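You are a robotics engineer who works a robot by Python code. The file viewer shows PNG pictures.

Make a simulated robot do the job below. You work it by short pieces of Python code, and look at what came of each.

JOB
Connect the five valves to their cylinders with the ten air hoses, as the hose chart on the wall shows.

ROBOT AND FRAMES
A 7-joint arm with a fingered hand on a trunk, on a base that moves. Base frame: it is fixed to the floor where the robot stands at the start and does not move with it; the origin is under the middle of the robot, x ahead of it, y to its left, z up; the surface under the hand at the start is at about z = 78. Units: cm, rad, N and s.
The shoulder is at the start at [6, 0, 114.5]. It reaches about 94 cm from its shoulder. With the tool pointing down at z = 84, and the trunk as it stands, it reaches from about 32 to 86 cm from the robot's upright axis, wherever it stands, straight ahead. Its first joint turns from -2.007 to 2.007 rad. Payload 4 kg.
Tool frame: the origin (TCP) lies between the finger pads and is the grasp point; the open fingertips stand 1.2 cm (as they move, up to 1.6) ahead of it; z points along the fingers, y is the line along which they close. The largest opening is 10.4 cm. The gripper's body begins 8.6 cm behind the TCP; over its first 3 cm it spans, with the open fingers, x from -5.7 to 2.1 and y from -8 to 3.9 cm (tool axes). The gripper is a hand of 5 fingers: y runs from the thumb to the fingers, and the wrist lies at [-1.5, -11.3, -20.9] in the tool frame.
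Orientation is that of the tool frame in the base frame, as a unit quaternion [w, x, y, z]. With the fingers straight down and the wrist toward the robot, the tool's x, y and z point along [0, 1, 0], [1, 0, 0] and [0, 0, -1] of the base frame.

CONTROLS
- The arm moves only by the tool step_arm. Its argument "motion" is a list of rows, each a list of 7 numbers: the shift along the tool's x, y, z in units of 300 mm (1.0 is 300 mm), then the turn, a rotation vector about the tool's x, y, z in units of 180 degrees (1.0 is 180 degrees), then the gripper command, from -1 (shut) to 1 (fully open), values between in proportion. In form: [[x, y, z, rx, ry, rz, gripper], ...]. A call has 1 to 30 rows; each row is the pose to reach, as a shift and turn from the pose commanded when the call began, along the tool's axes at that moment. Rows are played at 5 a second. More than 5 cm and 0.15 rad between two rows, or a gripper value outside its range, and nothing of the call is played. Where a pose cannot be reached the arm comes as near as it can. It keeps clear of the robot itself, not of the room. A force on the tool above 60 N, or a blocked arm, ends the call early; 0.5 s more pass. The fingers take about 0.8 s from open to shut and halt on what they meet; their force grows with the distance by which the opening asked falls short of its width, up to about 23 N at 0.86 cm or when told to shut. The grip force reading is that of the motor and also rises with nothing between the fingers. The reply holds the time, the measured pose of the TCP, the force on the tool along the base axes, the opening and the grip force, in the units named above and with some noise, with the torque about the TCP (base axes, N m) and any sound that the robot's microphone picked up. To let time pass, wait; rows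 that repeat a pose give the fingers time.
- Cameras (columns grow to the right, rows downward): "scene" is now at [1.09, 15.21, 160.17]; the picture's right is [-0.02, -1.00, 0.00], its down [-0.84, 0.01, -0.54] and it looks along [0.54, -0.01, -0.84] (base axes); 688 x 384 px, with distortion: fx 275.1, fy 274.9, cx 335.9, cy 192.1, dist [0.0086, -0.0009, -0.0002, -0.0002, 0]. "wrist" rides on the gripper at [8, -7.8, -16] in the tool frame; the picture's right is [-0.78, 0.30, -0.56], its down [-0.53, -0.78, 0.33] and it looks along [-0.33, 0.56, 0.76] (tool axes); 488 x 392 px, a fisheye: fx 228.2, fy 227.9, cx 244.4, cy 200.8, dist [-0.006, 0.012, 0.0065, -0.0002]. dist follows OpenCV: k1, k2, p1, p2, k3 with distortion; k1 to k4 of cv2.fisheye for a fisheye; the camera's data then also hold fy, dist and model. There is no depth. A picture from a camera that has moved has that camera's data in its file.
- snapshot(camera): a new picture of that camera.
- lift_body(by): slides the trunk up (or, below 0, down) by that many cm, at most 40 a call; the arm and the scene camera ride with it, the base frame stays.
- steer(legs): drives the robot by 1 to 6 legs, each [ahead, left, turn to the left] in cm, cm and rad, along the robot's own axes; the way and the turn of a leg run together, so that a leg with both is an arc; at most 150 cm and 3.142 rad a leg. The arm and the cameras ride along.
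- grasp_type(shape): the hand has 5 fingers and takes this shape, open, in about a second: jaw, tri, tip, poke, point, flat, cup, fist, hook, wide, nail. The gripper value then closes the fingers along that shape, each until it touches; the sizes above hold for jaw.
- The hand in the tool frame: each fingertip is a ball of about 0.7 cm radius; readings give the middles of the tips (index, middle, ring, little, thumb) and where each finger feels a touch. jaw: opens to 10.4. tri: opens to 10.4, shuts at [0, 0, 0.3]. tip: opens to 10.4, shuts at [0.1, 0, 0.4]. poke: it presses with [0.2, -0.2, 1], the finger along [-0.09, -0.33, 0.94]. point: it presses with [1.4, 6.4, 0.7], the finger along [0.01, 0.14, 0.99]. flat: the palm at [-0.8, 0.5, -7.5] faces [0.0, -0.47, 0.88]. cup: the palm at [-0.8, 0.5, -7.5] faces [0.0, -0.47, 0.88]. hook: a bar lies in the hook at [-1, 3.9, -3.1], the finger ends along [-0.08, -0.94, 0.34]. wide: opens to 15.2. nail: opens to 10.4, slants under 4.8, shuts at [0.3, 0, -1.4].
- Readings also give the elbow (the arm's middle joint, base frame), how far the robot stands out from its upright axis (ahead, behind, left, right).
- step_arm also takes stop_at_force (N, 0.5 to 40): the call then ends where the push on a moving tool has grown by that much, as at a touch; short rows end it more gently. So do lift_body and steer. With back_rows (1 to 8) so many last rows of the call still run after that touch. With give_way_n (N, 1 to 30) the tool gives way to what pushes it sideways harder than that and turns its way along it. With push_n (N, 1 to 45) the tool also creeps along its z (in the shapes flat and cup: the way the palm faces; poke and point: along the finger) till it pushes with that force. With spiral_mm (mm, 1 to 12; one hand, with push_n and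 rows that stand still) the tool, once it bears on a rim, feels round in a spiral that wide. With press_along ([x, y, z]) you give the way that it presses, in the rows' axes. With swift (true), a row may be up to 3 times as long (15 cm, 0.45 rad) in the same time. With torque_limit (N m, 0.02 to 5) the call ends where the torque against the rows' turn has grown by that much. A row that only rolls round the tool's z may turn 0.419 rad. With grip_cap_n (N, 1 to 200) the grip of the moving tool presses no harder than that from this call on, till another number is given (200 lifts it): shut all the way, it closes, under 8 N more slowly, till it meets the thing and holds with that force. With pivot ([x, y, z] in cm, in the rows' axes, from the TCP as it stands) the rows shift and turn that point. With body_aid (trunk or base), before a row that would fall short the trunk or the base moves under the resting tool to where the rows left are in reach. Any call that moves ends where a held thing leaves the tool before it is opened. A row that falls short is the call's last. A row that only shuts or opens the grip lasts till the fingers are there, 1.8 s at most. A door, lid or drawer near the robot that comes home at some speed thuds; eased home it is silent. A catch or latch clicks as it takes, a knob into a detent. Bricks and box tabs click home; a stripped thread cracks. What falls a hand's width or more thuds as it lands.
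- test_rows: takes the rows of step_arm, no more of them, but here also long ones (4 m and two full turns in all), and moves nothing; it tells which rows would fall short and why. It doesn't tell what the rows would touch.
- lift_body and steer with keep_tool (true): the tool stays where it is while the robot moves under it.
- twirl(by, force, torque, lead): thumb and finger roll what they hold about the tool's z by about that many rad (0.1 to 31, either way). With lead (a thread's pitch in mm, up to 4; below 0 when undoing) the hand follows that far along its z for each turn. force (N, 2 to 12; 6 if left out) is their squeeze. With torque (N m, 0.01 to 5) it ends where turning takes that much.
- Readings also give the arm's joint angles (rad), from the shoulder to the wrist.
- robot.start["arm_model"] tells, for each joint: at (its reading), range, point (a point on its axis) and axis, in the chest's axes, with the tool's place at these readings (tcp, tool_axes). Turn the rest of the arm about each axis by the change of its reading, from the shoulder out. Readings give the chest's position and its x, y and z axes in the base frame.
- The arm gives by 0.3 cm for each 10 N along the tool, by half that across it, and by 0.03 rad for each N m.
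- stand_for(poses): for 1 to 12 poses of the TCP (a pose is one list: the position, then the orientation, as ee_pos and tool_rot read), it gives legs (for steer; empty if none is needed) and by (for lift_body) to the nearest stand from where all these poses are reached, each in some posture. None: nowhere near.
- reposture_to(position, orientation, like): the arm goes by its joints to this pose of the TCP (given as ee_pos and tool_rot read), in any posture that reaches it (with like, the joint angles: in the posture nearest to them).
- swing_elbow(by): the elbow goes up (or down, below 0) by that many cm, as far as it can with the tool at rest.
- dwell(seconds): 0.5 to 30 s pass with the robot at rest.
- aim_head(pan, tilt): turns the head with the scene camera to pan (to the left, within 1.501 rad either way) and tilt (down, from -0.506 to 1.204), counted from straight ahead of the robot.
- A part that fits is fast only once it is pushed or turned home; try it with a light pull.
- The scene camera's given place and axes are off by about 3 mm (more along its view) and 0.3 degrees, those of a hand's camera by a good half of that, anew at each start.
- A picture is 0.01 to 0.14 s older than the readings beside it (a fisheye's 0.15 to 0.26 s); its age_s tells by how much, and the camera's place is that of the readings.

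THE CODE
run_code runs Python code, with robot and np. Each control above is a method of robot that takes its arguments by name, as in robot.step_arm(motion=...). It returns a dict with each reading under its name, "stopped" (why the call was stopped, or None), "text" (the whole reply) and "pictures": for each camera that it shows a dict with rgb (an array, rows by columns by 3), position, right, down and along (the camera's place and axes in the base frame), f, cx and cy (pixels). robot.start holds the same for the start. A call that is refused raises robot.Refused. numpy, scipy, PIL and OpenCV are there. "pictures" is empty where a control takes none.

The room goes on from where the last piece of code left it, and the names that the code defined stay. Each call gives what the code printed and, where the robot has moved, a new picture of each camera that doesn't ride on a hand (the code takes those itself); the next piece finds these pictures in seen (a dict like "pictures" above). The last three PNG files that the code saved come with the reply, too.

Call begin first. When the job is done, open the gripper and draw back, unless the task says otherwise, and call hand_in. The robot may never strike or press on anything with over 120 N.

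Request:
begin()

```text
The code runs in /workdir/runs/start0.
t: 0.0
ee_pos: [49.96, -6.67, 108.35]
tool_rot: [-0.001, 0.707, 0.707, -0.001]
wrist_force: [0.4, 0.3, 0.1]
moment: [0.01, -0.01, -0.02]
width: 10.37
gripper_force: 0.1
shape: jaw
fingertips: [[0.64, 5.78, 0.29], [-1.09, 5.89, 0.35], [-2.83, 5.89, -0.04], [-4.35, 5.71, -1.89], [-0.02, -5.88, 0.14]]
joint angles: [1.103, 0.222, 0.949, 2.037, -0.134, 0.34, -0.113]
elbow: [9.49, -6.73, 148.55]
trunk travel left (down, up): [-72.5, 26.5]
robot x, y, heading: [0.36, 0.21, 0.001]
stands out: [57.6, 27.6, 27.6, 27.6]
chest position: [0.16, -0.04, 114.5]
chest axes: [[1.0, 0.0, -0.0009], [0.0, 1.0, -0.0003], [0.0009, 0.0003, 1.0]]
head pan, tilt: [-0.016, 1.004]
at 0 s; pictures: scene
```

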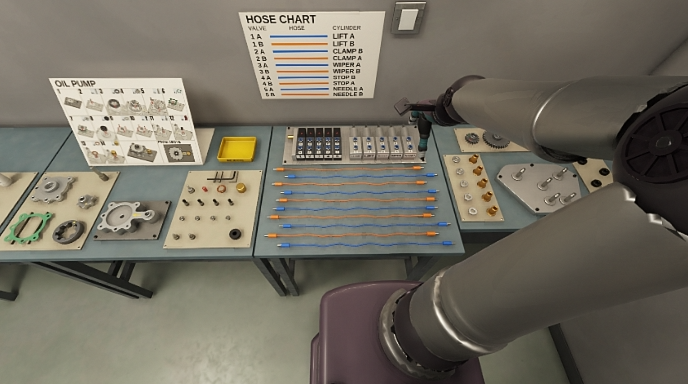

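```python
import cv2, numpy as np, json
from PIL import Image
print(robot.start.keys())
for k,v in robot.start.items():
    if k not in('pictures','text'): print(k,v)
p=robot.start['pictures']['scene']
print({k:v for k,v in p.items() if k!='rgb'})
def save(img,name,box=None,s=1):
    if box is not None:
        x0,y0,x1,y1=box; img=img[y0:y1,x0:x1]
    if s!=1: img=cv2.resize(img,None,fx=s,fy=s,interpolation=cv2.INTER_CUBIC)
    Image.fromarray(img).save(name)
save(p['rgb'],'a.png',(230,0,400,110),6)
save(p['rgb'],'b.png',(250,110,470,260),6)
r=robot.snapshot(camera='wrist')
print(r.keys())
w=r['pictures']['wrist']
print({k:v for k,v in w.items() if k!='rgb'})
save(w['rgb'],'c.png',None,2)
```

```text
dict_keys(['stopped', 'text', 't', 'ee_pos', 'tool_rot', 'wrist_force', 'moment', 'width', 'gripper_force', 'shape', 'fingertips', 'joint angles', 'elbow', 'trunk travel left (down, up)', 'robot x, y, heading', 'stands out', 'chest position', 'chest axes', 'head pan, tilt', 'pictures', 'arm_model'])
stopped None
t 0.0
ee_pos [49.96, -6.67, 108.35]
tool_rot [-0.001, 0.707, 0.707, -0.001]
wrist_force [0.4, 0.3, 0.1]
moment [0.01, -0.01, -0.02]
width 10.37
gripper_force 0.1
shape jaw
fingertips [[0.64, 5.78, 0.29], [-1.09, 5.89, 0.35], [-2.83, 5.89, -0.04], [-4.35, 5.71, -1.89], [-0.02, -5.88, 0.14]]
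joint angles [1.103, 0.222, 0.949, 2.037, -0.134, 0.34, -0.113]
elbow [9.49, -6.73, 148.55]
trunk travel left (down, up) [-72.5, 26.5]
robot x, y, heading [0.36, 0.21, 0.001]
stands out [57.6, 27.6, 27.6, 27.6]
chest position [0.16, -0.04, 114.5]
chest axes [[1.0, 0.0, -0.0009], [0.0, 1.0, -0.0003], [0.0009, 0.0003, 1.0]]
head pan, tilt [-0.016, 1.004]
arm_model {'at': [1.10357, 0.22235, 0.94894, 2.0375, -0.13509, 0.33999, -0.11327], 'range': [[-1.95477, 1.95477], [-0.31416, 2.70526], [-2.56563, 2.56563], [0.03491, 2.6529], [-2.86234, 2.86234], [-2.00713, 2.00713], [-3.00197, 3.00197]], 'point': [[5.91, -0.03, -9.98], [5.9, -0.03, 0.02], [6.93, -2.1, 10.26], [9.34, -6.93, 34.16], [18.67, -7.35, 27.96], [38.48, -8.24, 14.81], [42.7, -8.24, 9.22]], 'axis': [[0.0009, 0.0003, -1.0], [0.8928, 0.4504, 0.0009], [0.0984, -0.1972, 0.9754], [0.163, 0.9701, 0.1796], [0.8324, -0.0375, -0.5528], [0.0901, 0.9936, 0.0684], [0.6025, 0.0003, -0.7981]], 'slides': [False, False, False, False, False, False, False], 'tcp': [49.84, -6.73, -6.1], 'tool_axes': [[0.0, 1.0, 0.0003], [1.0, 0.0, 0.0009], [0.0009, 0.0003, -1.0]]}
{'position': array([  1.09,  15.21, 160.17]), 'right': array([-1.560e-02, -9.999e-01,  3.000e-04]), 'down': array([-0.8435,  0.013 , -0.5369]), 'along': array([ 0.5368, -0.0086, -0.8436]), 'f': 275.1, 'cx': 335.9, 'cy': 192.1, 'fy': 274.9, 'dist': array([ 0.0086, -0.0009, -0.0002, -0.0002,  0.    ]), 'model': 'radial', 'age_s': 0.049}
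dict_keys(['stopped', 'text', 'taken', 'pictures'])
{'position': array([ 42.24,   1.29, 124.25]), 'right': array([ 0.2955, -0.7762,  0.5569]), 'down': array([-0.7767, -0.5347, -0.3331]), 'along': array([ 0.5563, -0.3341, -0.7609]), 'f': 228.2, 'cx': 244.4, 'cy': 200.8, 'fy': 227.9, 'dist': array([-0.006 ,  0.012 ,  0.0065, -0.0002]), 'model': 'fisheye', 'age_s': 0.23}
at 0 s; pictures: a.png, b.png, c.png
```

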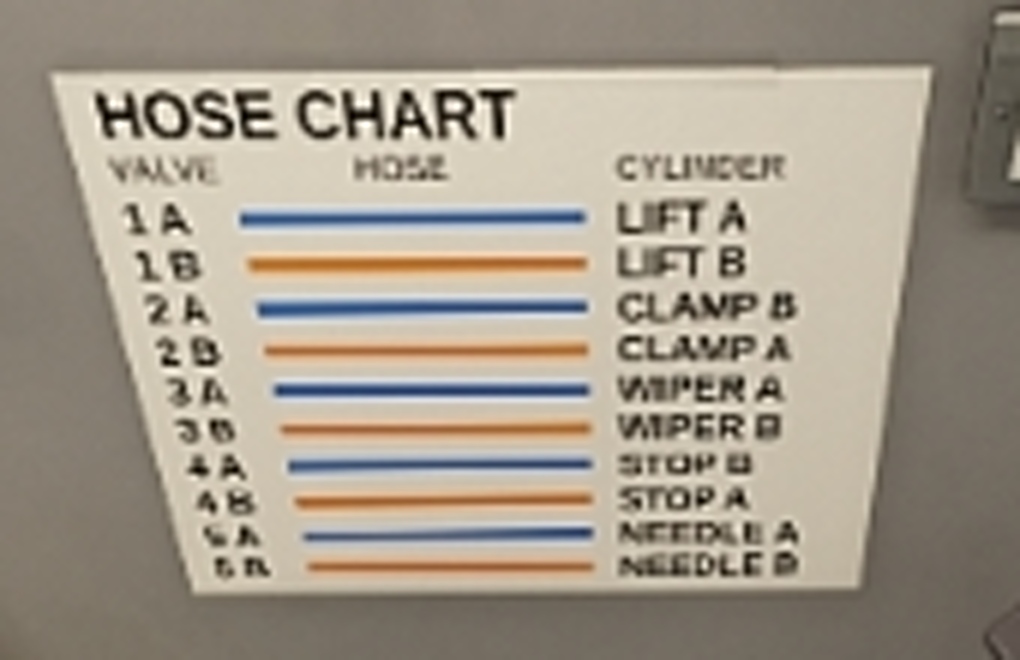

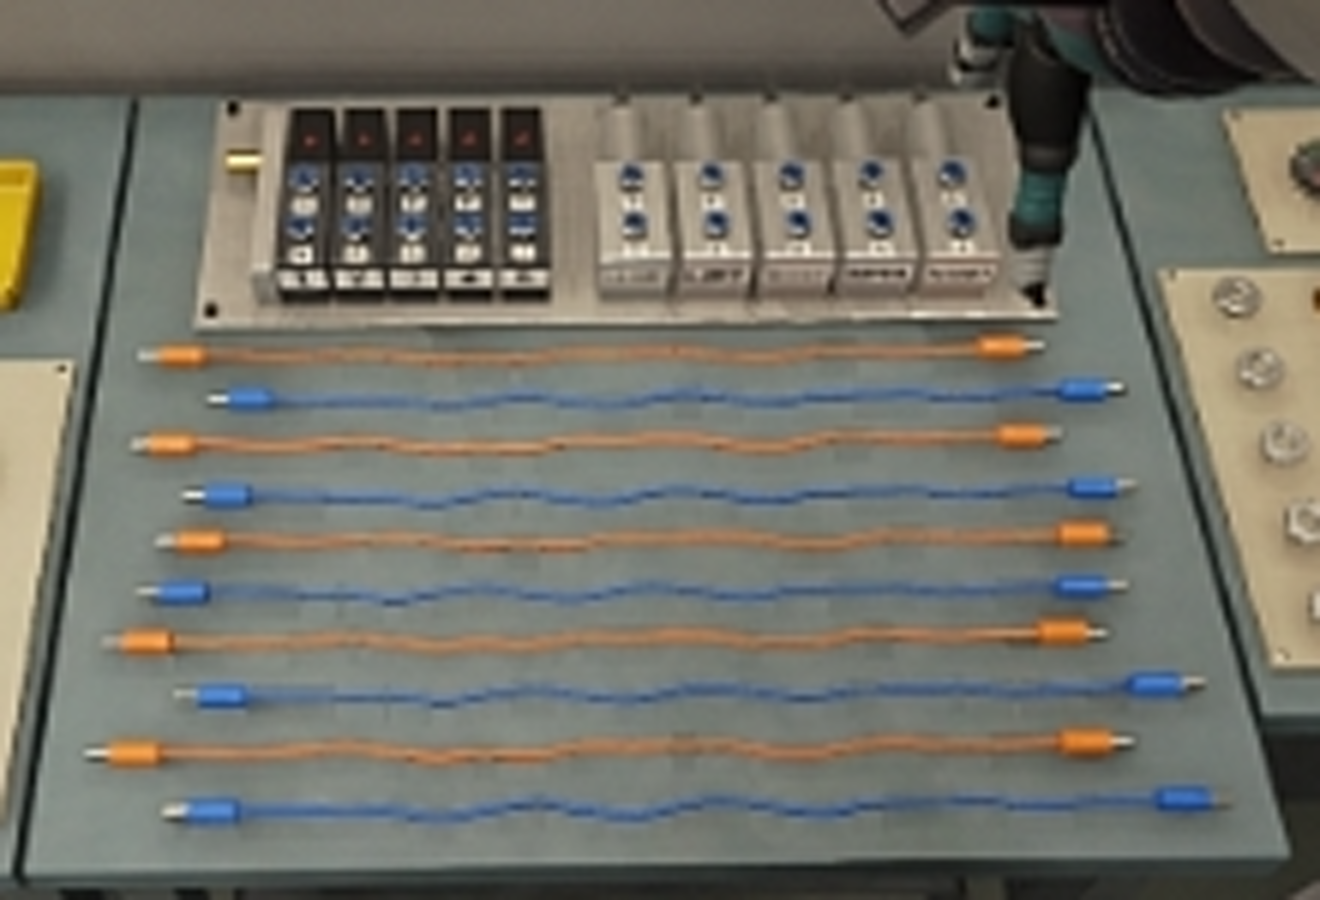

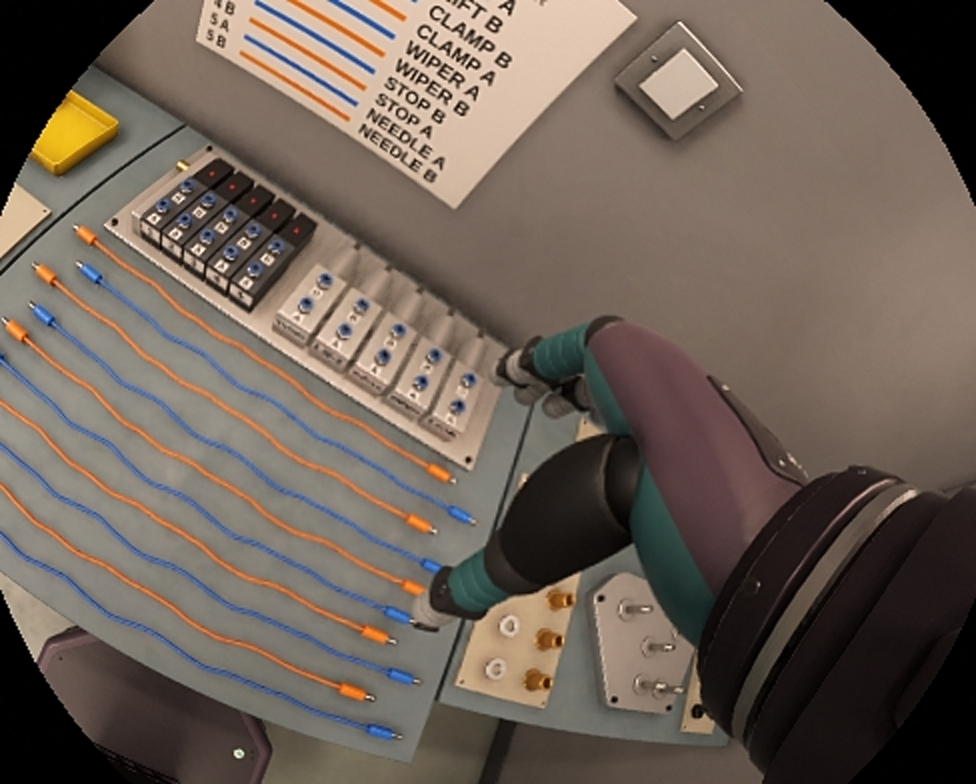

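```python
import time
from scipy.spatial.transform import Rotation as Rot
def q2R(q): return Rot.from_quat([q[1],q[2],q[3],q[0]]).as_matrix()
def R2q(R):
    q=Rot.from_matrix(R).as_quat(); return [float(q[3]),float(q[0]),float(q[1]),float(q[2])]
def camK(c): return np.array([[c['f'],0,c['cx']],[0,c['fy'],c['cy']],[0,0,1.]])
def camR(c):
    M=np.array([c['right'],c['down'],c['along']],float).T
    U,_,Vt=np.linalg.svd(M); return U@Vt
def ray(c,uv):
    uv=np.array(uv,float).reshape(-1,1,2)
    if c['model']=='fisheye':
        x=(uv[:,0,0]-c['cx'])/c['f']; y=(uv[:,0,1]-c['cy'])/c['fy']
        td=np.hypot(x,y); t=td.copy(); k=c['dist']
        for _ in range(20):
            f=t*(1+k[0]*t**2+k[1]*t**4+k[2]*t**6+k[3]*t**8)-td
            df=1+3*k[0]*t**2+5*k[1]*t**4+7*k[2]*t**6+9*k[3]*t**8
            t-=f/df
        s=np.sin(t)/np.maximum(td,1e-9)
        d=np.stack([x*s,y*s,np.cos(t)],1)
    else:
        n=cv2.undistortPoints(uv,camK(c),np.array(c['dist']))[:,0]
        d=np.c_[n,np.ones(len(n))]; d/=np.linalg.norm(d,axis=1)[:,None]
    return d@camR(c).T
def proj(c,P):
    P=np.array(P,float).reshape(-1,3); X=(P-c['position'])@camR(c)
    if c['model']=='fisheye':
        r=np.hypot(X[:,0],X[:,1]); t=np.arctan2(r,X[:,2]); k=c['dist']
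        td=t*(1+k[0]*t**2+k[1]*t**4+k[2]*t**6+k[3]*t**8)
        return np.stack([c['f']*td*X[:,0]/np.maximum(r,1e-9)+c['cx'],c['fy']*td*X[:,1]/np.maximum(r,1e-9)+c['cy']],1)
    return cv2.projectPoints(X.reshape(-1,1,3),np.zeros(3),np.zeros(3),camK(c),np.array(c['dist']))[0][:,0]
def onz(c,uv,z):
    d=ray(c,uv); t=(z-c['position'][2])/d[:,2]; return c['position']+d*t[:,None]
def tri(obs):
    A=np.zeros((3,3));b=np.zeros(3)
    L=[]
    for c,uv in obs:
        d=ray(c,uv)[0]; M=np.eye(3)-np.outer(d,d); A+=M; b+=M@c['position']; L.append((M,c['position']))
    P=np.linalg.solve(A,b); return P,[float(np.linalg.norm(M@(P-o))) for M,o in L]
np.set_printoptions(precision=2,suppress=True,linewidth=160)
p0=robot.start['pictures']['scene']; w0=w
def b2(u,v): return (250+(u+.5)/6-.5,110+(v+.5)/6-.5)
for n,uv in dict(h1L=(180,356),h1R=(1000,347),h10L=(213,812),h10R=(1183,799),tblFL=(25,880),tblFR=(1288,855),tblBL=(135,100),plFL=(195,328),plFR=(1056,318)).items():
    print(n,onz(p0,b2(*uv),78.5))
print(tri([(p0,b2(962,222)),(w0,(457/2,407/2))]))
print(tri([(p0,b2(952,176)),(w0,(468/2,381/2))]))
print(tri([(p0,b2(300,226)),(w0,(162/2,206/2))]))
print(tri([(p0,b2(1000,347)),(w0,(438/2,472/2))]))
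print(tri([(p0,b2(1183,799)),(w0,(379/2,732/2))]))
print(tri([(p0,b2(180,356)),(w0,(86/2,236/2))]))
print(tri([(p0,(230+862/6,586/6)),(w0,(455/2,208/2))]))
```

```text
h1L [[63.6  35.14 78.5 ]]
h1R [[ 63.51 -15.76  78.5 ]]
h10L [[33.67 30.6  78.5 ]]
h10R [[ 33.62 -20.2   78.5 ]]
tblFL [[30.16 39.87 78.5 ]]
tblFR [[ 30.5  -24.88  78.5 ]]
tblBL [[85.84 40.32 78.5 ]]
plFL [[65.79 34.41 78.5 ]]
plFR [[ 65.75 -19.67  78.5 ]]
(array([ 67.68, -12.51,  85.41]), [0.02837863618794415, 0.028378636187947212])
(array([ 71.08, -12.38,  85.75]), [0.03349902783637274, 0.033499027836365484])
(array([69.05, 27.31, 83.74]), [0.32993387535282803, 0.3299338753528077])
(array([ 62.7 , -15.45,  79.6 ]), [0.09512511749782045, 0.09512511749780675])
(array([ 33.51, -20.18,  78.84]), [0.11661708237698734, 0.11661708237699143])
(array([63.35, 34.98, 78.29]), [0.3583855154126912, 0.3583855154126717])
(array([86.03, -0.24, 92.05]), [0.12593178449409737, 0.1259317844940962])
at 0 s; pictures: none, as the robot has not moved
```

```python
S={'last':robot.start,'g':1.0}
def upd(r):
    if 'ee_pos' in r: S['last']=r
    return r
def pose():
    r=S['last']; return np.array(r['ee_pos'],float), q2R(np.array(r['tool_rot'])/np.linalg.norm(r['tool_rot']))
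def brief(r):
    s=f"t={r['t']:.0f} pos={np.array(r['ee_pos'])} F={np.array(r['wrist_force'])} w={r['width']} gf={r['gripper_force']}"
    if r['stopped']: s+=f" STOP:{r['stopped']}"
    return s
def mkrows(wps,g=None,step=3.0,rstep=0.12,base=None):
    p,R=base if base is not None else pose(); rows=[]; pc,Rc=p,R
    if g is None: g=S['g']
    for (pt,Rt) in wps:
        pt=np.array(pt,float); Rt=Rc if Rt is None else Rt
        rv=Rot.from_matrix(Rc.T@Rt).as_rotvec()
        n=max(1,int(np.ceil(max(np.linalg.norm(pt-pc)/step,np.linalg.norm(rv)/rstep))))
        for i in range(1,n+1):
            pi=pc+(pt-pc)*i/n; Ri=Rc@Rot.from_rotvec(rv*i/n).as_matrix()
            rows.append((pi,Ri))
        pc,Rc=pt,Rt
    return rows
def rel(rows,g,base):
    p,R=base
    return [list(map(float,np.r_[R.T@(pi-p)/30,Rot.from_matrix(R.T@Ri).as_rotvec()/np.pi,g])) for pi,Ri in rows]
def go(pt,Rt=None,g=None,step=3.0,rstep=0.12,v=False,via=[],**kw):
    if g is None: g=S['g']
    S['g']=g
    rows=mkrows(list(via)+[(pt,Rt)],g,step,rstep)
    while rows:
        ch,rows=rows[:30],rows[30:]
        r=upd(robot.step_arm(motion=rel(ch,g,pose()),**kw))
        if r['stopped']: print(brief(r)); return r
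    if v: print(brief(r))
    return r
def test(pt,Rt):
    r=robot.test_rows(motion=rel([(np.array(pt,float),Rt)],S['g'],pose())); return r['text']
def snap(cam='wrist'):
    return robot.snapshot(camera=cam)['pictures'][cam]
for sh in ['tip','tri','nail']:
    r=upd(robot.grasp_type(shape=sh)); print(sh,r['fingertips'])
    for g in (-0.5,-0.75,-1):
        r=upd(robot.step_arm(motion=[[0,0,0,0,0,0,g]]*2)); print(g,r['width'],r['gripper_force'],r['fingertips'])
        if g==-0.75:
            save(snap()['rgb'],sh+'.png',None,2)
print(r['text'])
```

```text
tip [[0.09, 5.78, 0.33], [-0.86, -0.44, -4.12], [-2.48, -0.77, -5.03], [-3.63, -1.04, -5.44], [-0.02, -5.88, 0.14]]
-0.5 2.78 0.0 [[0.03, 1.98, 0.39], [-0.87, -0.34, -4.75], [-2.48, -0.71, -5.41], [-3.63, -0.85, -6.25], [0.06, -2.11, 0.27]]
-0.75 1.36 0.0 [[0.08, 1.36, 0.29], [-0.87, -0.34, -4.75], [-2.48, -0.71, -5.41], [-3.7, -0.69, -6.21], [0.02, -1.4, 0.33]]
-1 0.0 23.2 [[0.23, 0.35, 0.43], [-0.88, -0.42, -5.21], [-2.51, -0.71, -6.0], [-3.56, -0.79, -6.58], [-0.19, -0.28, 0.14]]
tri [[0.69, 5.65, 0.38], [-0.98, 5.51, 0.47], [-2.42, -0.83, -5.84], [-3.58, -0.76, -6.3], [-0.03, -5.54, 0.28]]
-0.5 2.37 0.0 [[0.77, 1.97, 0.39], [-0.88, 1.98, 0.43], [-2.51, -0.74, -5.52], [-3.78, -0.81, -6.21], [0.05, -1.99, 0.3]]
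-0.75 1.23 0.1 [[0.77, 1.38, 0.4], [-0.78, 1.25, 0.44], [-2.51, -0.74, -5.52], [-3.78, -0.81, -6.21], [-0.08, -1.41, 0.33]]
-1 0.0 23.4 [[0.17, 0.45, 0.38], [-1.0, 0.05, 0.28], [-2.47, -0.68, -5.95], [-3.61, -0.81, -6.62], [-0.22, -0.33, 0.22]]
nail [[0.24, 5.68, 0.31], [-0.97, -0.61, -4.57], [-2.53, -0.79, -5.8], [-3.65, -0.83, -6.5], [-0.02, -5.69, 0.19]]
-0.5 2.72 0.1 [[0.18, 2.0, -1.36], [-0.83, -0.38, -4.68], [-2.4, -0.72, -5.59], [-3.55, -0.82, -6.22], [0.2, -2.18, -1.53]]
-0.75 1.43 0.0 [[0.23, 1.39, -1.38], [-0.83, -0.38, -4.68], [-2.4, -0.72, -5.59], [-3.55, -0.82, -6.22], [0.18, -1.43, -1.38]]
-1 0.02 22.9 [[0.34, 0.26, -1.42], [-0.73, -0.41, -5.15], [-2.45, -0.7, -5.95], [-3.57, -0.87, -6.46], [0.33, -0.71, -1.54]]
t: 18.1
ee_pos: [49.87, -6.67, 108.42]
tool_rot: [-0.001, 0.707, 0.707, -0.001]
wrist_force: [-0.3, 0.1, -0.3]
mean force: [-0.1, -0.13, -0.05]
moment: [0.01, 0.01, 0.01]
width: 0.02
gripper_force: 22.9
shape: nail
fingertips: [[0.34, 0.26, -1.42], [-0.73, -0.41, -5.15], [-2.45, -0.7, -5.95], [-3.57, -0.87, -6.46], [0.33, -0.71, -1.54]]
joint angles: [1.114, 0.218, 0.956, 2.039, -0.127, 0.344, -0.122]
elbow: [9.15, -6.69, 148.84]
joints allow a turn about the tool's z of: [0.175, -3.316]
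trunk travel left (down, up): [-72.5, 26.5]
robot x, y, heading: [0.36, 0.21, 0.001]
stands out: [54.8, 27.6, 27.6, 27.6]
chest position: [0.16, -0.04, 114.5]
chest axes: [[1.0, 0.0, -0.0009], [0.0, 1.0, -0.0003], [0.0009, 0.0003, 1.0]]
head pan, tilt: [-0.016, 1.004]
at 18 s; pictures: scene, tip.png, tri.png, nail.png
```

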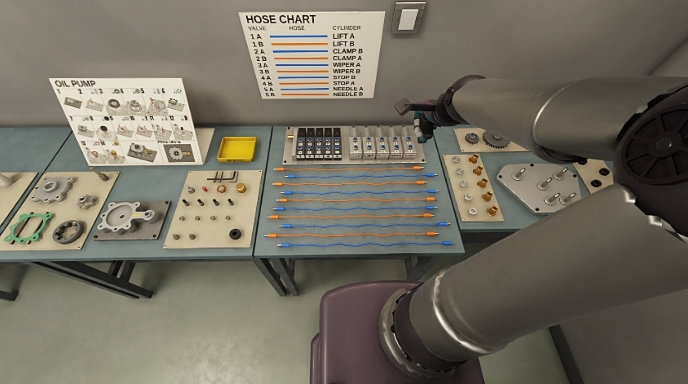

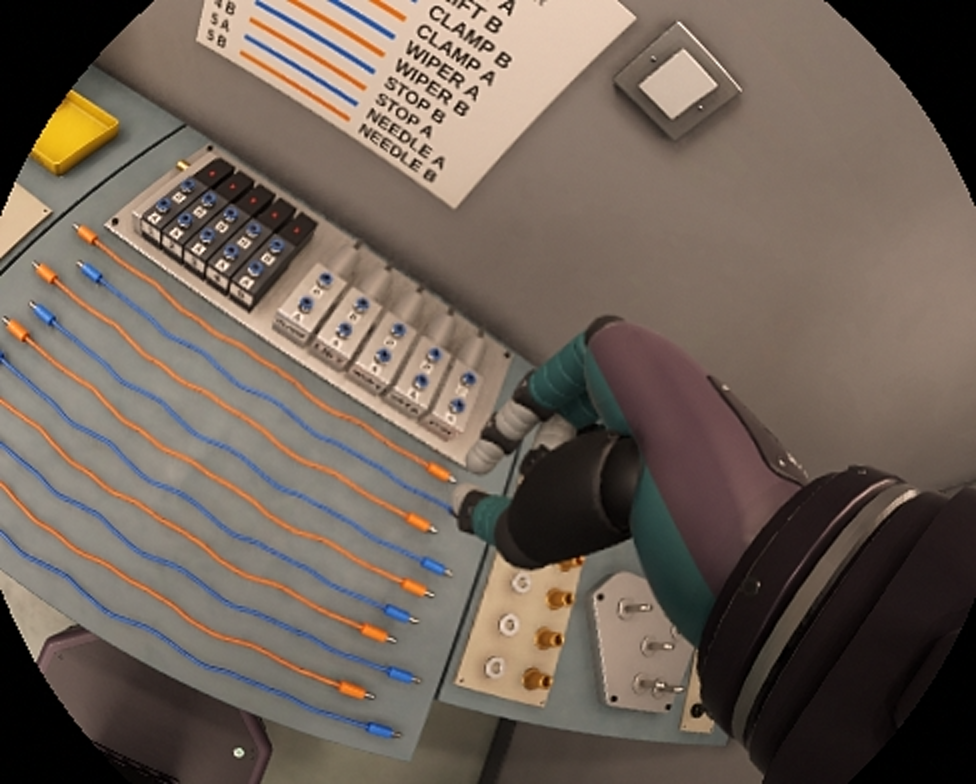

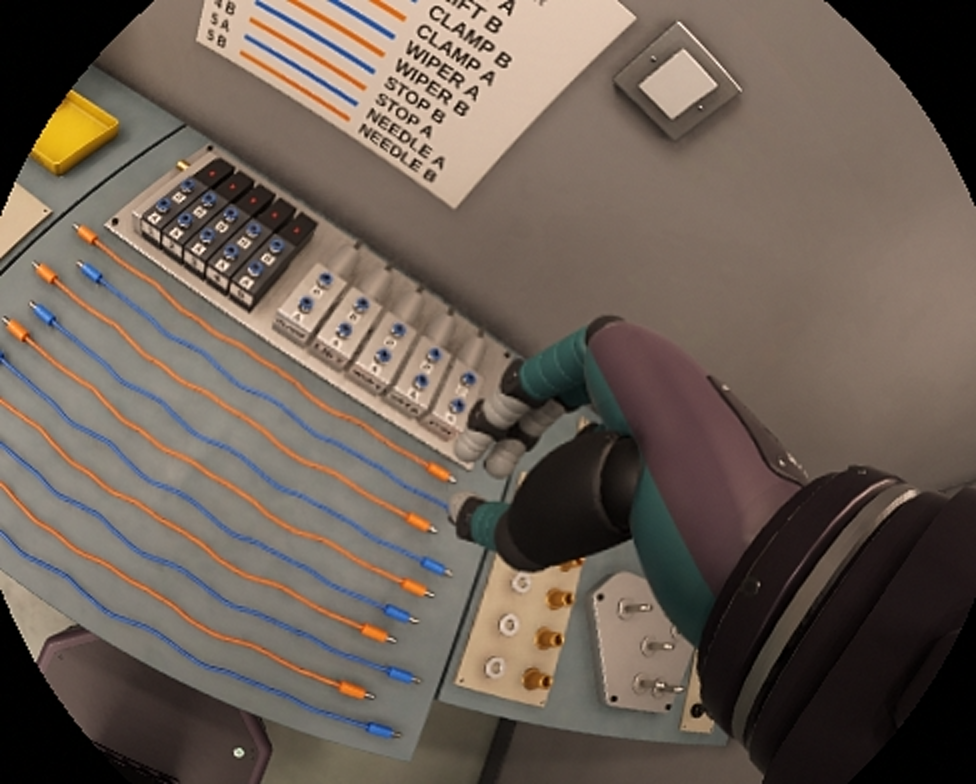

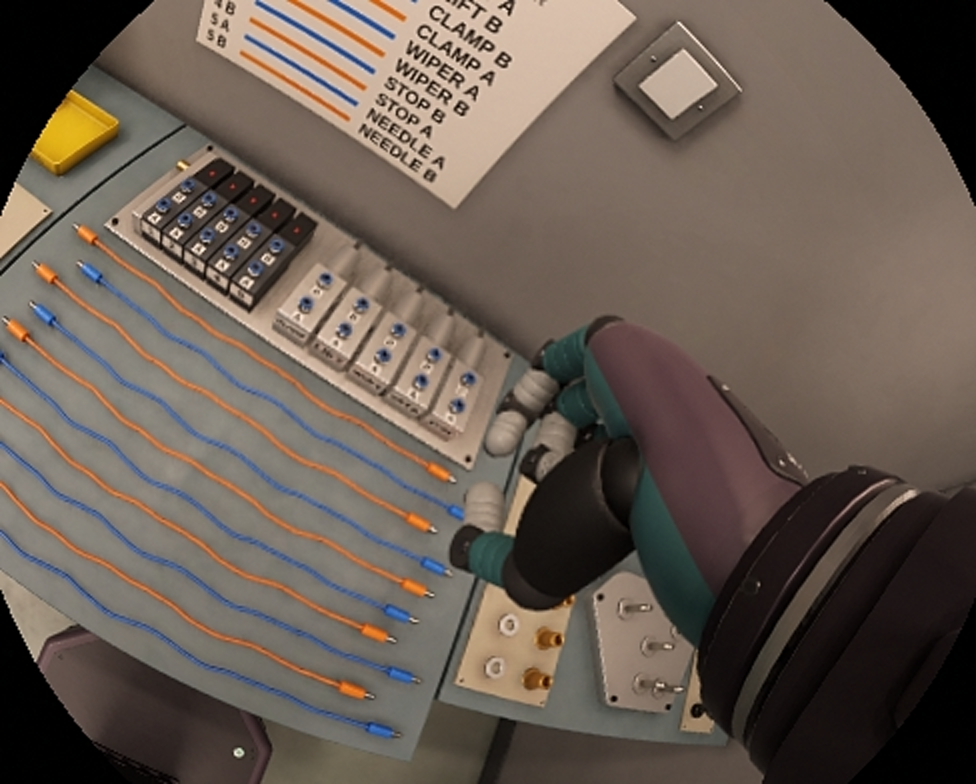

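```python
r=upd(robot.grasp_type(shape='tip'))
R0=np.array([[0,1,0],[1,0,0],[0,0,-1.]])
def Rz(d): return Rot.from_euler('z',d,degrees=True).as_matrix()
def Rx(d): return Rot.from_euler('x',d,degrees=True).as_matrix()
def Ry(d): return Rot.from_euler('y',d,degrees=True).as_matrix()
def look():
    robot.dwell(seconds=0.5) 
    r=upd(robot.dwell(seconds=0.5)); c=snap(); c['pose']=pose(); return c
V=[]
for i,P in enumerate([(68,-16,93),(68,-4,93),(68,12,93)]):
    go(P,R0,g=-0.6,v=True); c=look(); V.append(c); save(c['rgb'],f'v{i}.png',None,2.5)
```

```text
t=22 pos=[ 67.87 -15.98  92.98] F=[ 1.1  0.6 -0.5] w=2.12 gf=0.1
t=24 pos=[68.26 -4.05 93.03] F=[ 0.  -0.7 -0.1] w=2.12 gf=0.1
t=27 pos=[68.02 12.04 92.98] F=[ 0.  -0.1  0.4] w=2.12 gf=0.0
at 28 s; pictures: scene, v0.png, v1.png, v2.png
```

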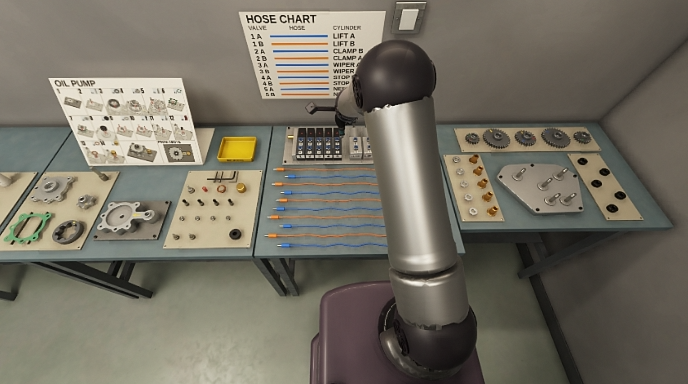

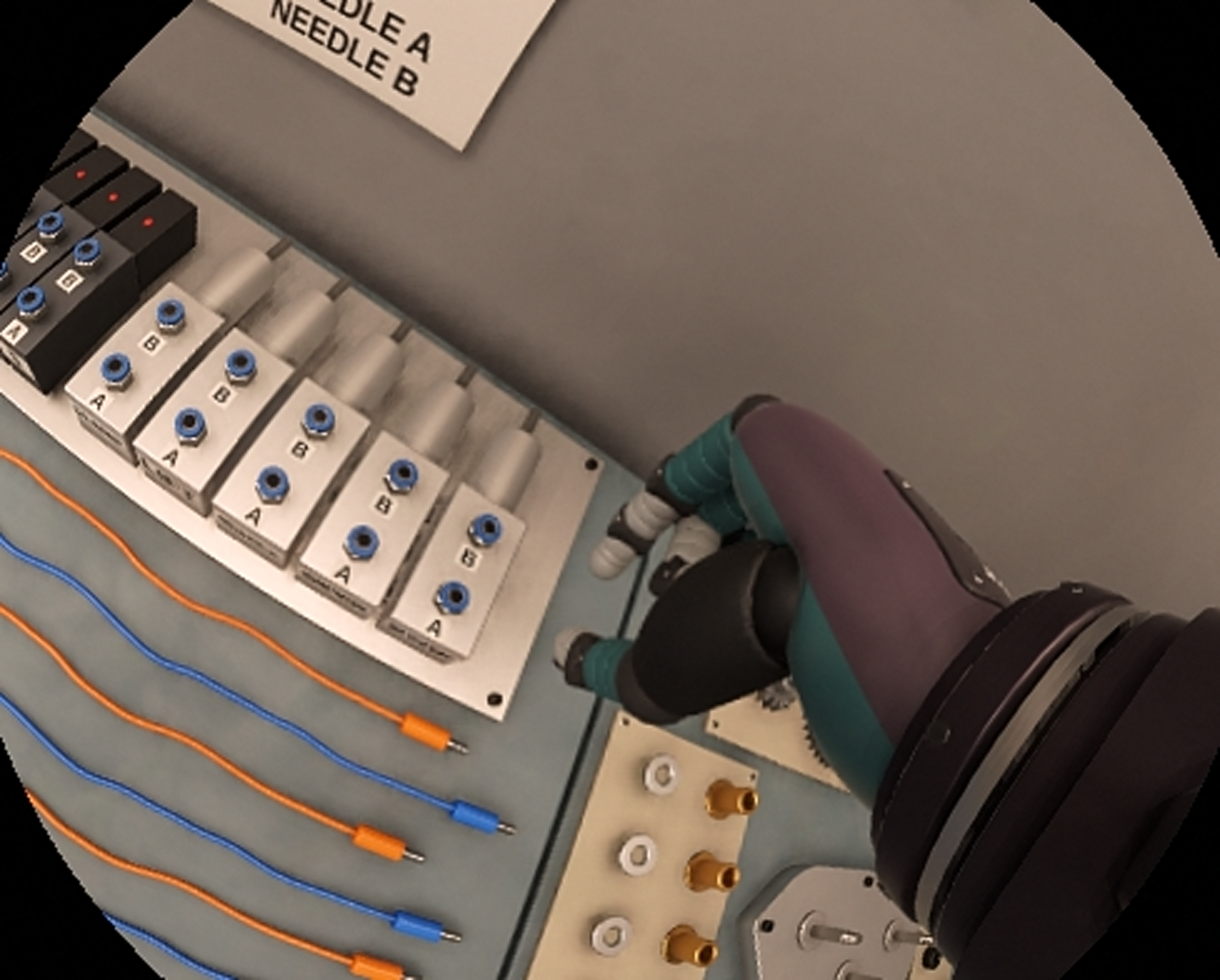

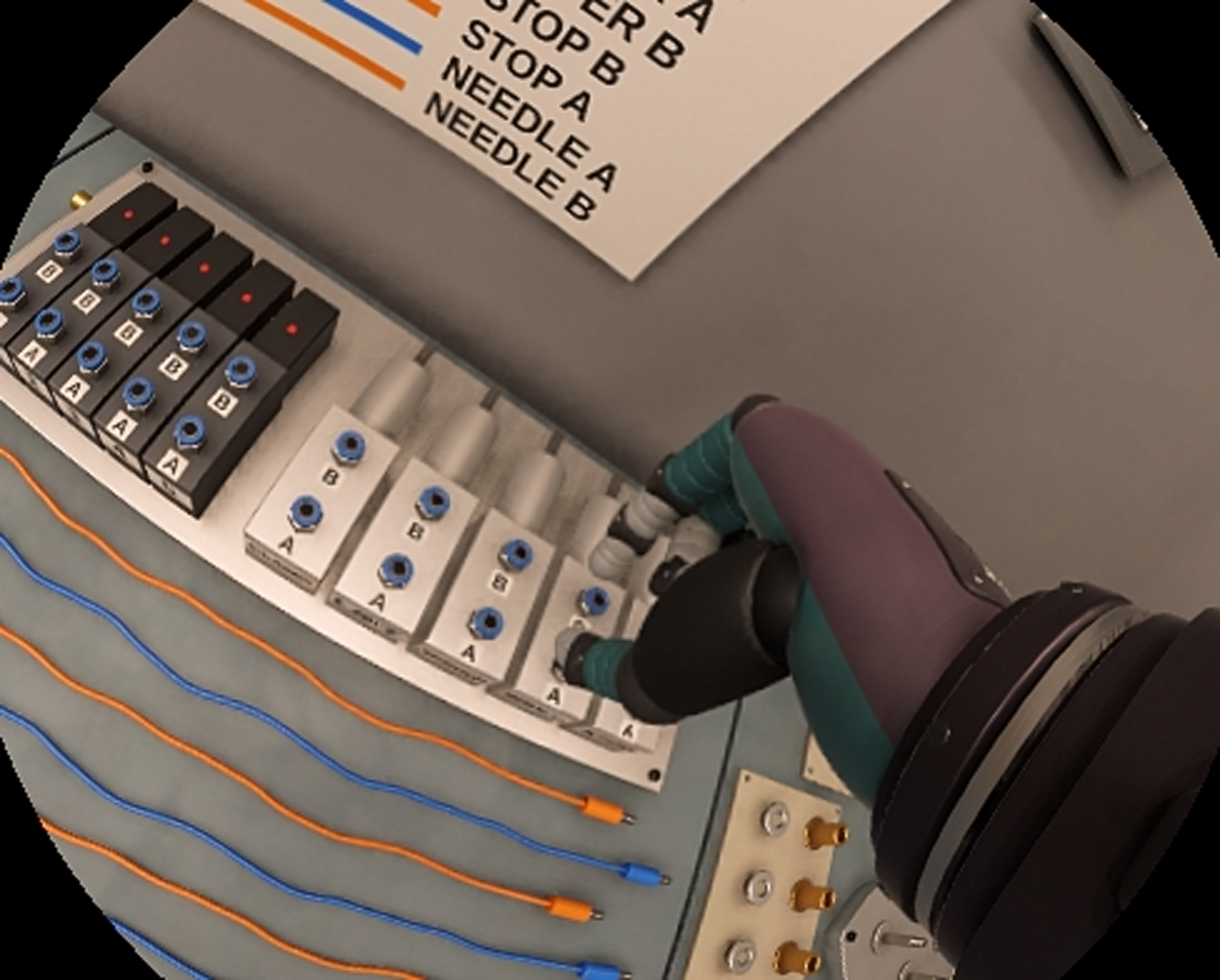

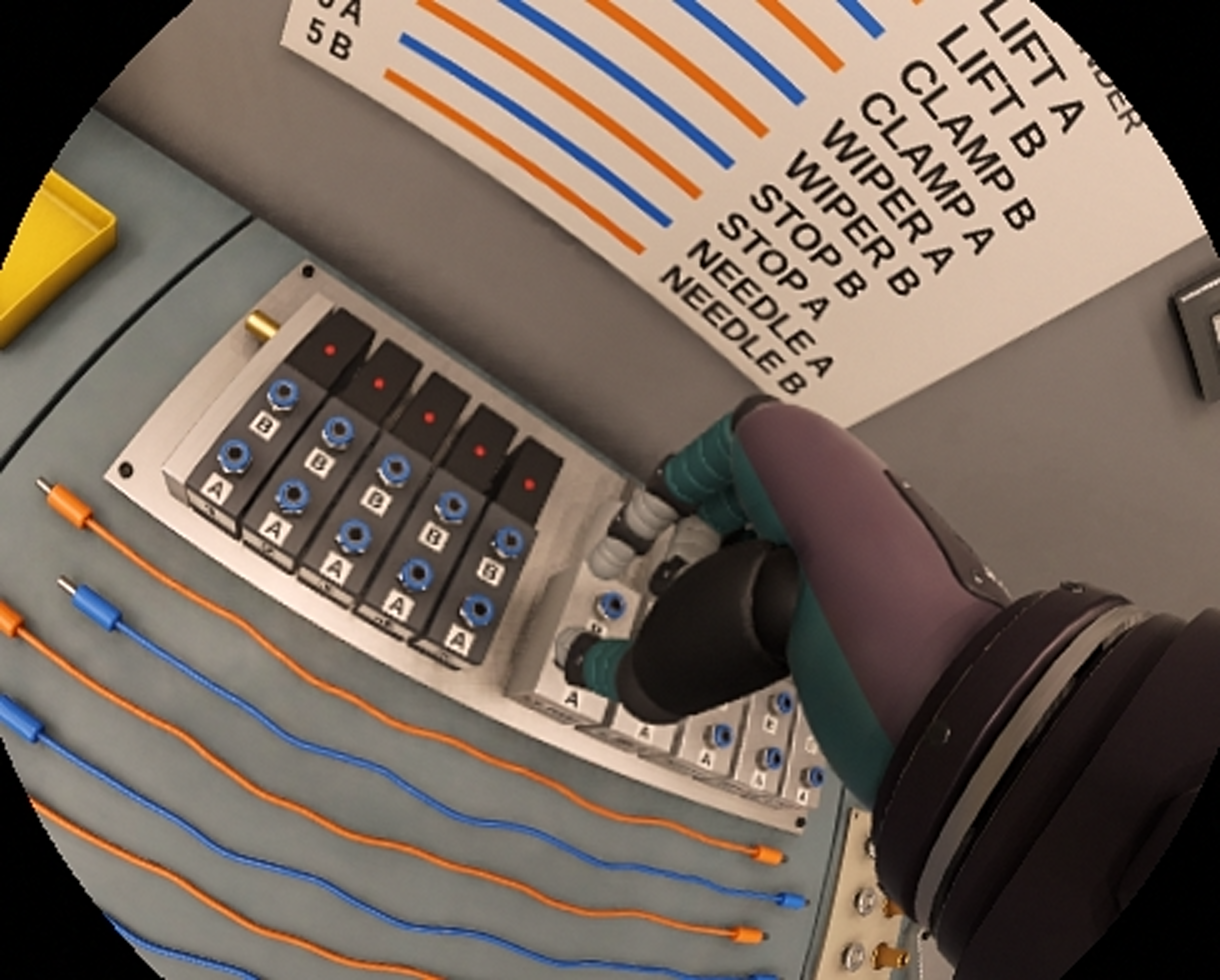

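```python
def Rins(a,psi=0):
    a=np.radians(a); z=np.array([np.sin(a),0,-np.cos(a)]); x=np.array([-np.cos(a),0,-np.sin(a)])
    return Rz(psi)@np.array([x,np.cross(z,x),z]).T
def Rpick(a,phi):
    # plug tip points along heading phi (deg); in tool frame t=(sin a,0,cos a)
    a=np.radians(a); x=np.array([np.sin(a),0,np.cos(a)]); z=np.array([np.cos(a),0,-np.sin(a)])
    return Rz(phi)@np.array([x,np.cross(z,x),z]).T
print(Rpick(90,90))
for P in [(68,28,88),(68,14,88),(68,-12,88)]:
    for psi in (-90,-45,0,45,90):
        print(P,psi,test(P,Rins(50,psi)).replace('\n',' | ')[:260])
for P,phi in [((63,35,79),90),((34,31,79),90),((63,-15,79),-90),((34,-20,79),-90),((50,0,79),0),((50,0,79),180)]:
    print(P,phi,test(P,Rpick(55,phi)).replace('\n',' | ')[:300])
```

```text
[[ 0.  1.  0.]
 [ 1. -0.  0.]
 [ 0.  0. -1.]]
(68, 28, 88) -90 every row is in reach | fingertips at the last pose, as now bent (base frame): [[69.6, 27.6, 87.7], [67.6, 30.9, 91.7], [67.3, 30.5, 93.4], [67.2, 30.4, 94.7], [66.0, 27.7, 87.8]]
(68, 28, 88) -45 every row is in reach | fingertips at the last pose, as now bent (base frame): [[69.4, 28.9, 87.7], [65.5, 29.8, 91.7], [65.6, 29.3, 93.4], [65.7, 29.1, 94.7], [66.8, 26.4, 87.8]]
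(68, 28, 88) 0 every row is in reach | fingertips at the last pose, as now bent (base frame): [[68.3, 29.6, 87.7], [64.9, 27.5, 91.7], [65.4, 27.2, 93.4], [65.5, 27.1, 94.7], [68.2, 26.0, 87.8]]
(68, 28, 88) 45 every row is in reach | fingertips at the last pose, as now bent (base frame): [[67.0, 29.3, 87.7], [66.1, 25.5, 91.7], [66.6, 25.6, 93.4], [66.8, 25.6, 94.7], [69.5, 26.7, 87.8]]
(68, 28, 88) 90 would fall short: row 1 (row 1: joint 4 at its end (1 is at the shoulder); short by 2.4 cm and 0.454 rad; no clear posture reaches the last pose from here; it does with the base 10.0 cm ahead and 0.0 to the left and the trunk moved by -15.0; it does with the t
(68, 14, 88) -90 every row is in reach | fingertips at the last pose, as now bent (base frame): [[69.6, 13.6, 87.7], [67.6, 16.9, 91.7], [67.3, 16.5, 93.4], [67.2, 16.4, 94.7], [66.0, 13.7, 87.8]]
(68, 14, 88) -45 every row is in reach | fingertips at the last pose, as now bent (base frame): [[69.4, 14.9, 87.7], [65.5, 15.8, 91.7], [65.6, 15.3, 93.4], [65.7, 15.1, 94.7], [66.8, 12.4, 87.8]]
(68, 14, 88) 0 every row is in reach | fingertips at the last pose, as now bent (base frame): [[68.3, 15.6, 87.7], [64.9, 13.5, 91.7], [65.4, 13.2, 93.4], [65.5, 13.1, 94.7], [68.2, 12.0, 87.8]]
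(68, 14, 88) 45 every row is in reach | fingertips at the last pose, as now bent (base frame): [[67.0, 15.3, 87.7], [66.1, 11.5, 91.7], [66.6, 11.6, 93.4], [66.8, 11.6, 94.7], [69.5, 12.7, 87.8]]
(68, 14, 88) 90 would fall short: row 1 (row 1: joint 4 at its end (1 is at the shoulder); short by 0.8 cm and 0.436 rad; no clear posture reaches the last pose from here; it does with the base 10.0 cm ahead and 0.0 to the left; it does with the tool turned by [0.0, -0.332, -
(68, -12, 88) -90 every row is in reach | fingertips at the last pose, as now bent (base frame): [[69.6, -12.4, 87.7], [67.6, -9.1, 91.7], [67.3, -9.5, 93.4], [67.2, -9.6, 94.7], [66.0, -12.3, 87.8]]
(68, -12, 88) -45 every row is in reach | fingertips at the last pose, as now bent (base frame): [[69.4, -11.1, 87.7], [65.5, -10.2, 91.7], [65.6, -10.7, 93.4], [65.7, -10.9, 94.7], [66.8, -13.6, 87.8]]
(68, -12, 88) 0 every row is in reach | fingertips at the last pose, as now bent (base frame): [[68.3, -10.4, 87.7], [64.9, -12.5, 91.7], [65.4, -12.8, 93.4], [65.5, -12.9, 94.7], [68.2, -14.0, 87.8]]
(68, -12, 88) 45 every row is in reach | fingertips at the last pose, as now bent (base frame): [[67.0, -10.7, 87.7], [66.1, -14.5, 91.7], [66.6, -14.4, 93.4], [66.8, -14.4, 94.7], [69.5, -13.3, 87.8]]
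(68, -12, 88) 90 would fall short: row 1 (row 1: joint 4 at its end (1 is at the shoulder); short by 6.7 cm and 0.855 rad; no clear posture reaches the last pose from here; it does with the base 20.0 cm ahead and 0.0 to the left; with body_aid the robot looks for a place from 
(63, 35, 79) 90 every row is in reach | fingertips at the last pose, as now bent (base frame): [[64.6, 35.2, 78.7], [62.5, 31.5, 82.3], [62.2, 29.7, 82.1], [62.1, 28.4, 82.0], [61.0, 35.1, 78.8]]
(34, 31, 79) 90 every row is in reach | fingertips at the last pose, as now bent (base frame): [[35.6, 31.2, 78.7], [33.5, 27.5, 82.4], [33.2, 25.7, 82.2], [33.1, 24.4, 82.1], [32.0, 31.1, 78.8]]
(63, -15, 79) -90 would fall short: row 1 (row 1: joint 7 at its end (1 is at the shoulder); short by 1.9 cm and 0.209 rad; the last pose is in reach with the trunk moved by -5.0 cm; with body_aid the robot looks for a place from which the rows are in reach) | fingertips at the last pose, as now bent (base frame): [[
(34, -20, 79) -90 every row is in reach | fingertips at the last pose, as now bent (base frame): [[32.2, -20.3, 78.8], [34.3, -16.6, 82.4], [34.6, -14.9, 82.1], [34.7, -13.6, 82.1], [35.8, -20.2, 78.8]]
(50, 0, 79) 0 every row is in reach | fingertips at the last pose, as now bent (base frame): [[50.2, -1.8, 78.7], [46.5, 0.3, 82.4], [44.7, 0.6, 82.1], [43.4, 0.7, 82.1], [50.1, 1.8, 78.8]]
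(50, 0, 79) 180 every row is in reach | fingertips at the last pose, as now bent (base frame): [[49.7, 1.6, 78.7], [53.4, -0.5, 82.4], [55.1, -0.8, 82.1], [56.4, -0.9, 82.0], [49.7, -2.0, 78.8]]
at 28 s; pictures: scene
```

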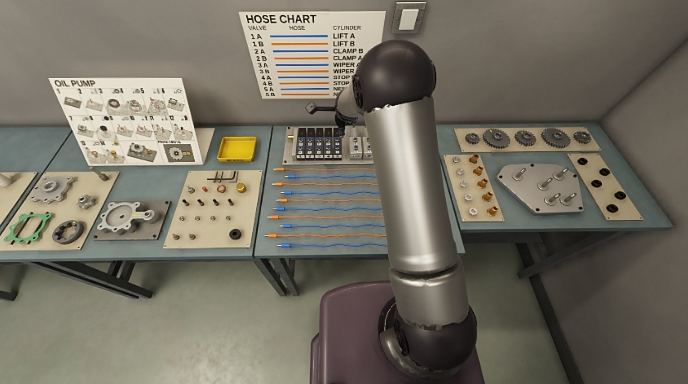

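```python
go((66,12,98),R0)
for i,(P,R) in enumerate([((70,24,93),Rins(45,-20)),((70,6,93),Rins(45,-20)),((70,-6,93),Rins(45,-20))]):
    go(P,R,g=-0.6,v=True); c=look(); V.append(c); save(c['rgb'],f'v{i}.png',None,2.5)
print(S['last']['text'])
```

```text
t=32 pos=[69.94 23.89 92.91] F=[-0.3 -0.2 -0.1] w=2.12 gf=0.0
t=35 pos=[69.81  5.99 93.11] F=[-0.3  0.4  0.7] w=2.12 gf=0.1
t=38 pos=[70.02 -6.12 93.07] F=[-0.3  0.8  0.6] w=2.12 gf=0.1
t: 38.7
ee_pos: [70.02, -6.1, 93.09]
tool_rot: [0.377, 0.161, 0.91, -0.067]
wrist_force: [0.2, 0.2, 0.2]
mean force: [0.12, -0.23, -0.12]
moment: [0.02, 0.01, 0.02]
width: 2.12
gripper_force: 0.1
shape: tip
fingertips: [[0.01, 1.72, 0.43], [-0.87, -0.32, -4.7], [-2.48, -0.7, -5.52], [-3.64, -0.78, -6.21], [0.04, -1.86, 0.28]]
joint angles: [-0.232, 1.037, -0.703, 1.592, -1.049, -0.99, -0.005]
elbow: [35.03, 6.72, 132.22]
trunk travel left (down, up): [-72.5, 26.5]
robot x, y, heading: [0.36, 0.21, 0.001]
stands out: [72.1, 27.6, 27.6, 27.6]
chest position: [0.17, 0.14, 114.47]
chest axes: [[1.0, 0.0, -0.002], [0.0, 1.0, -0.0006], [0.002, 0.0006, 1.0]]
head pan, tilt: [-0.016, 1.004]
at 39 s; pictures: scene, v0.png, v1.png, v2.png
```

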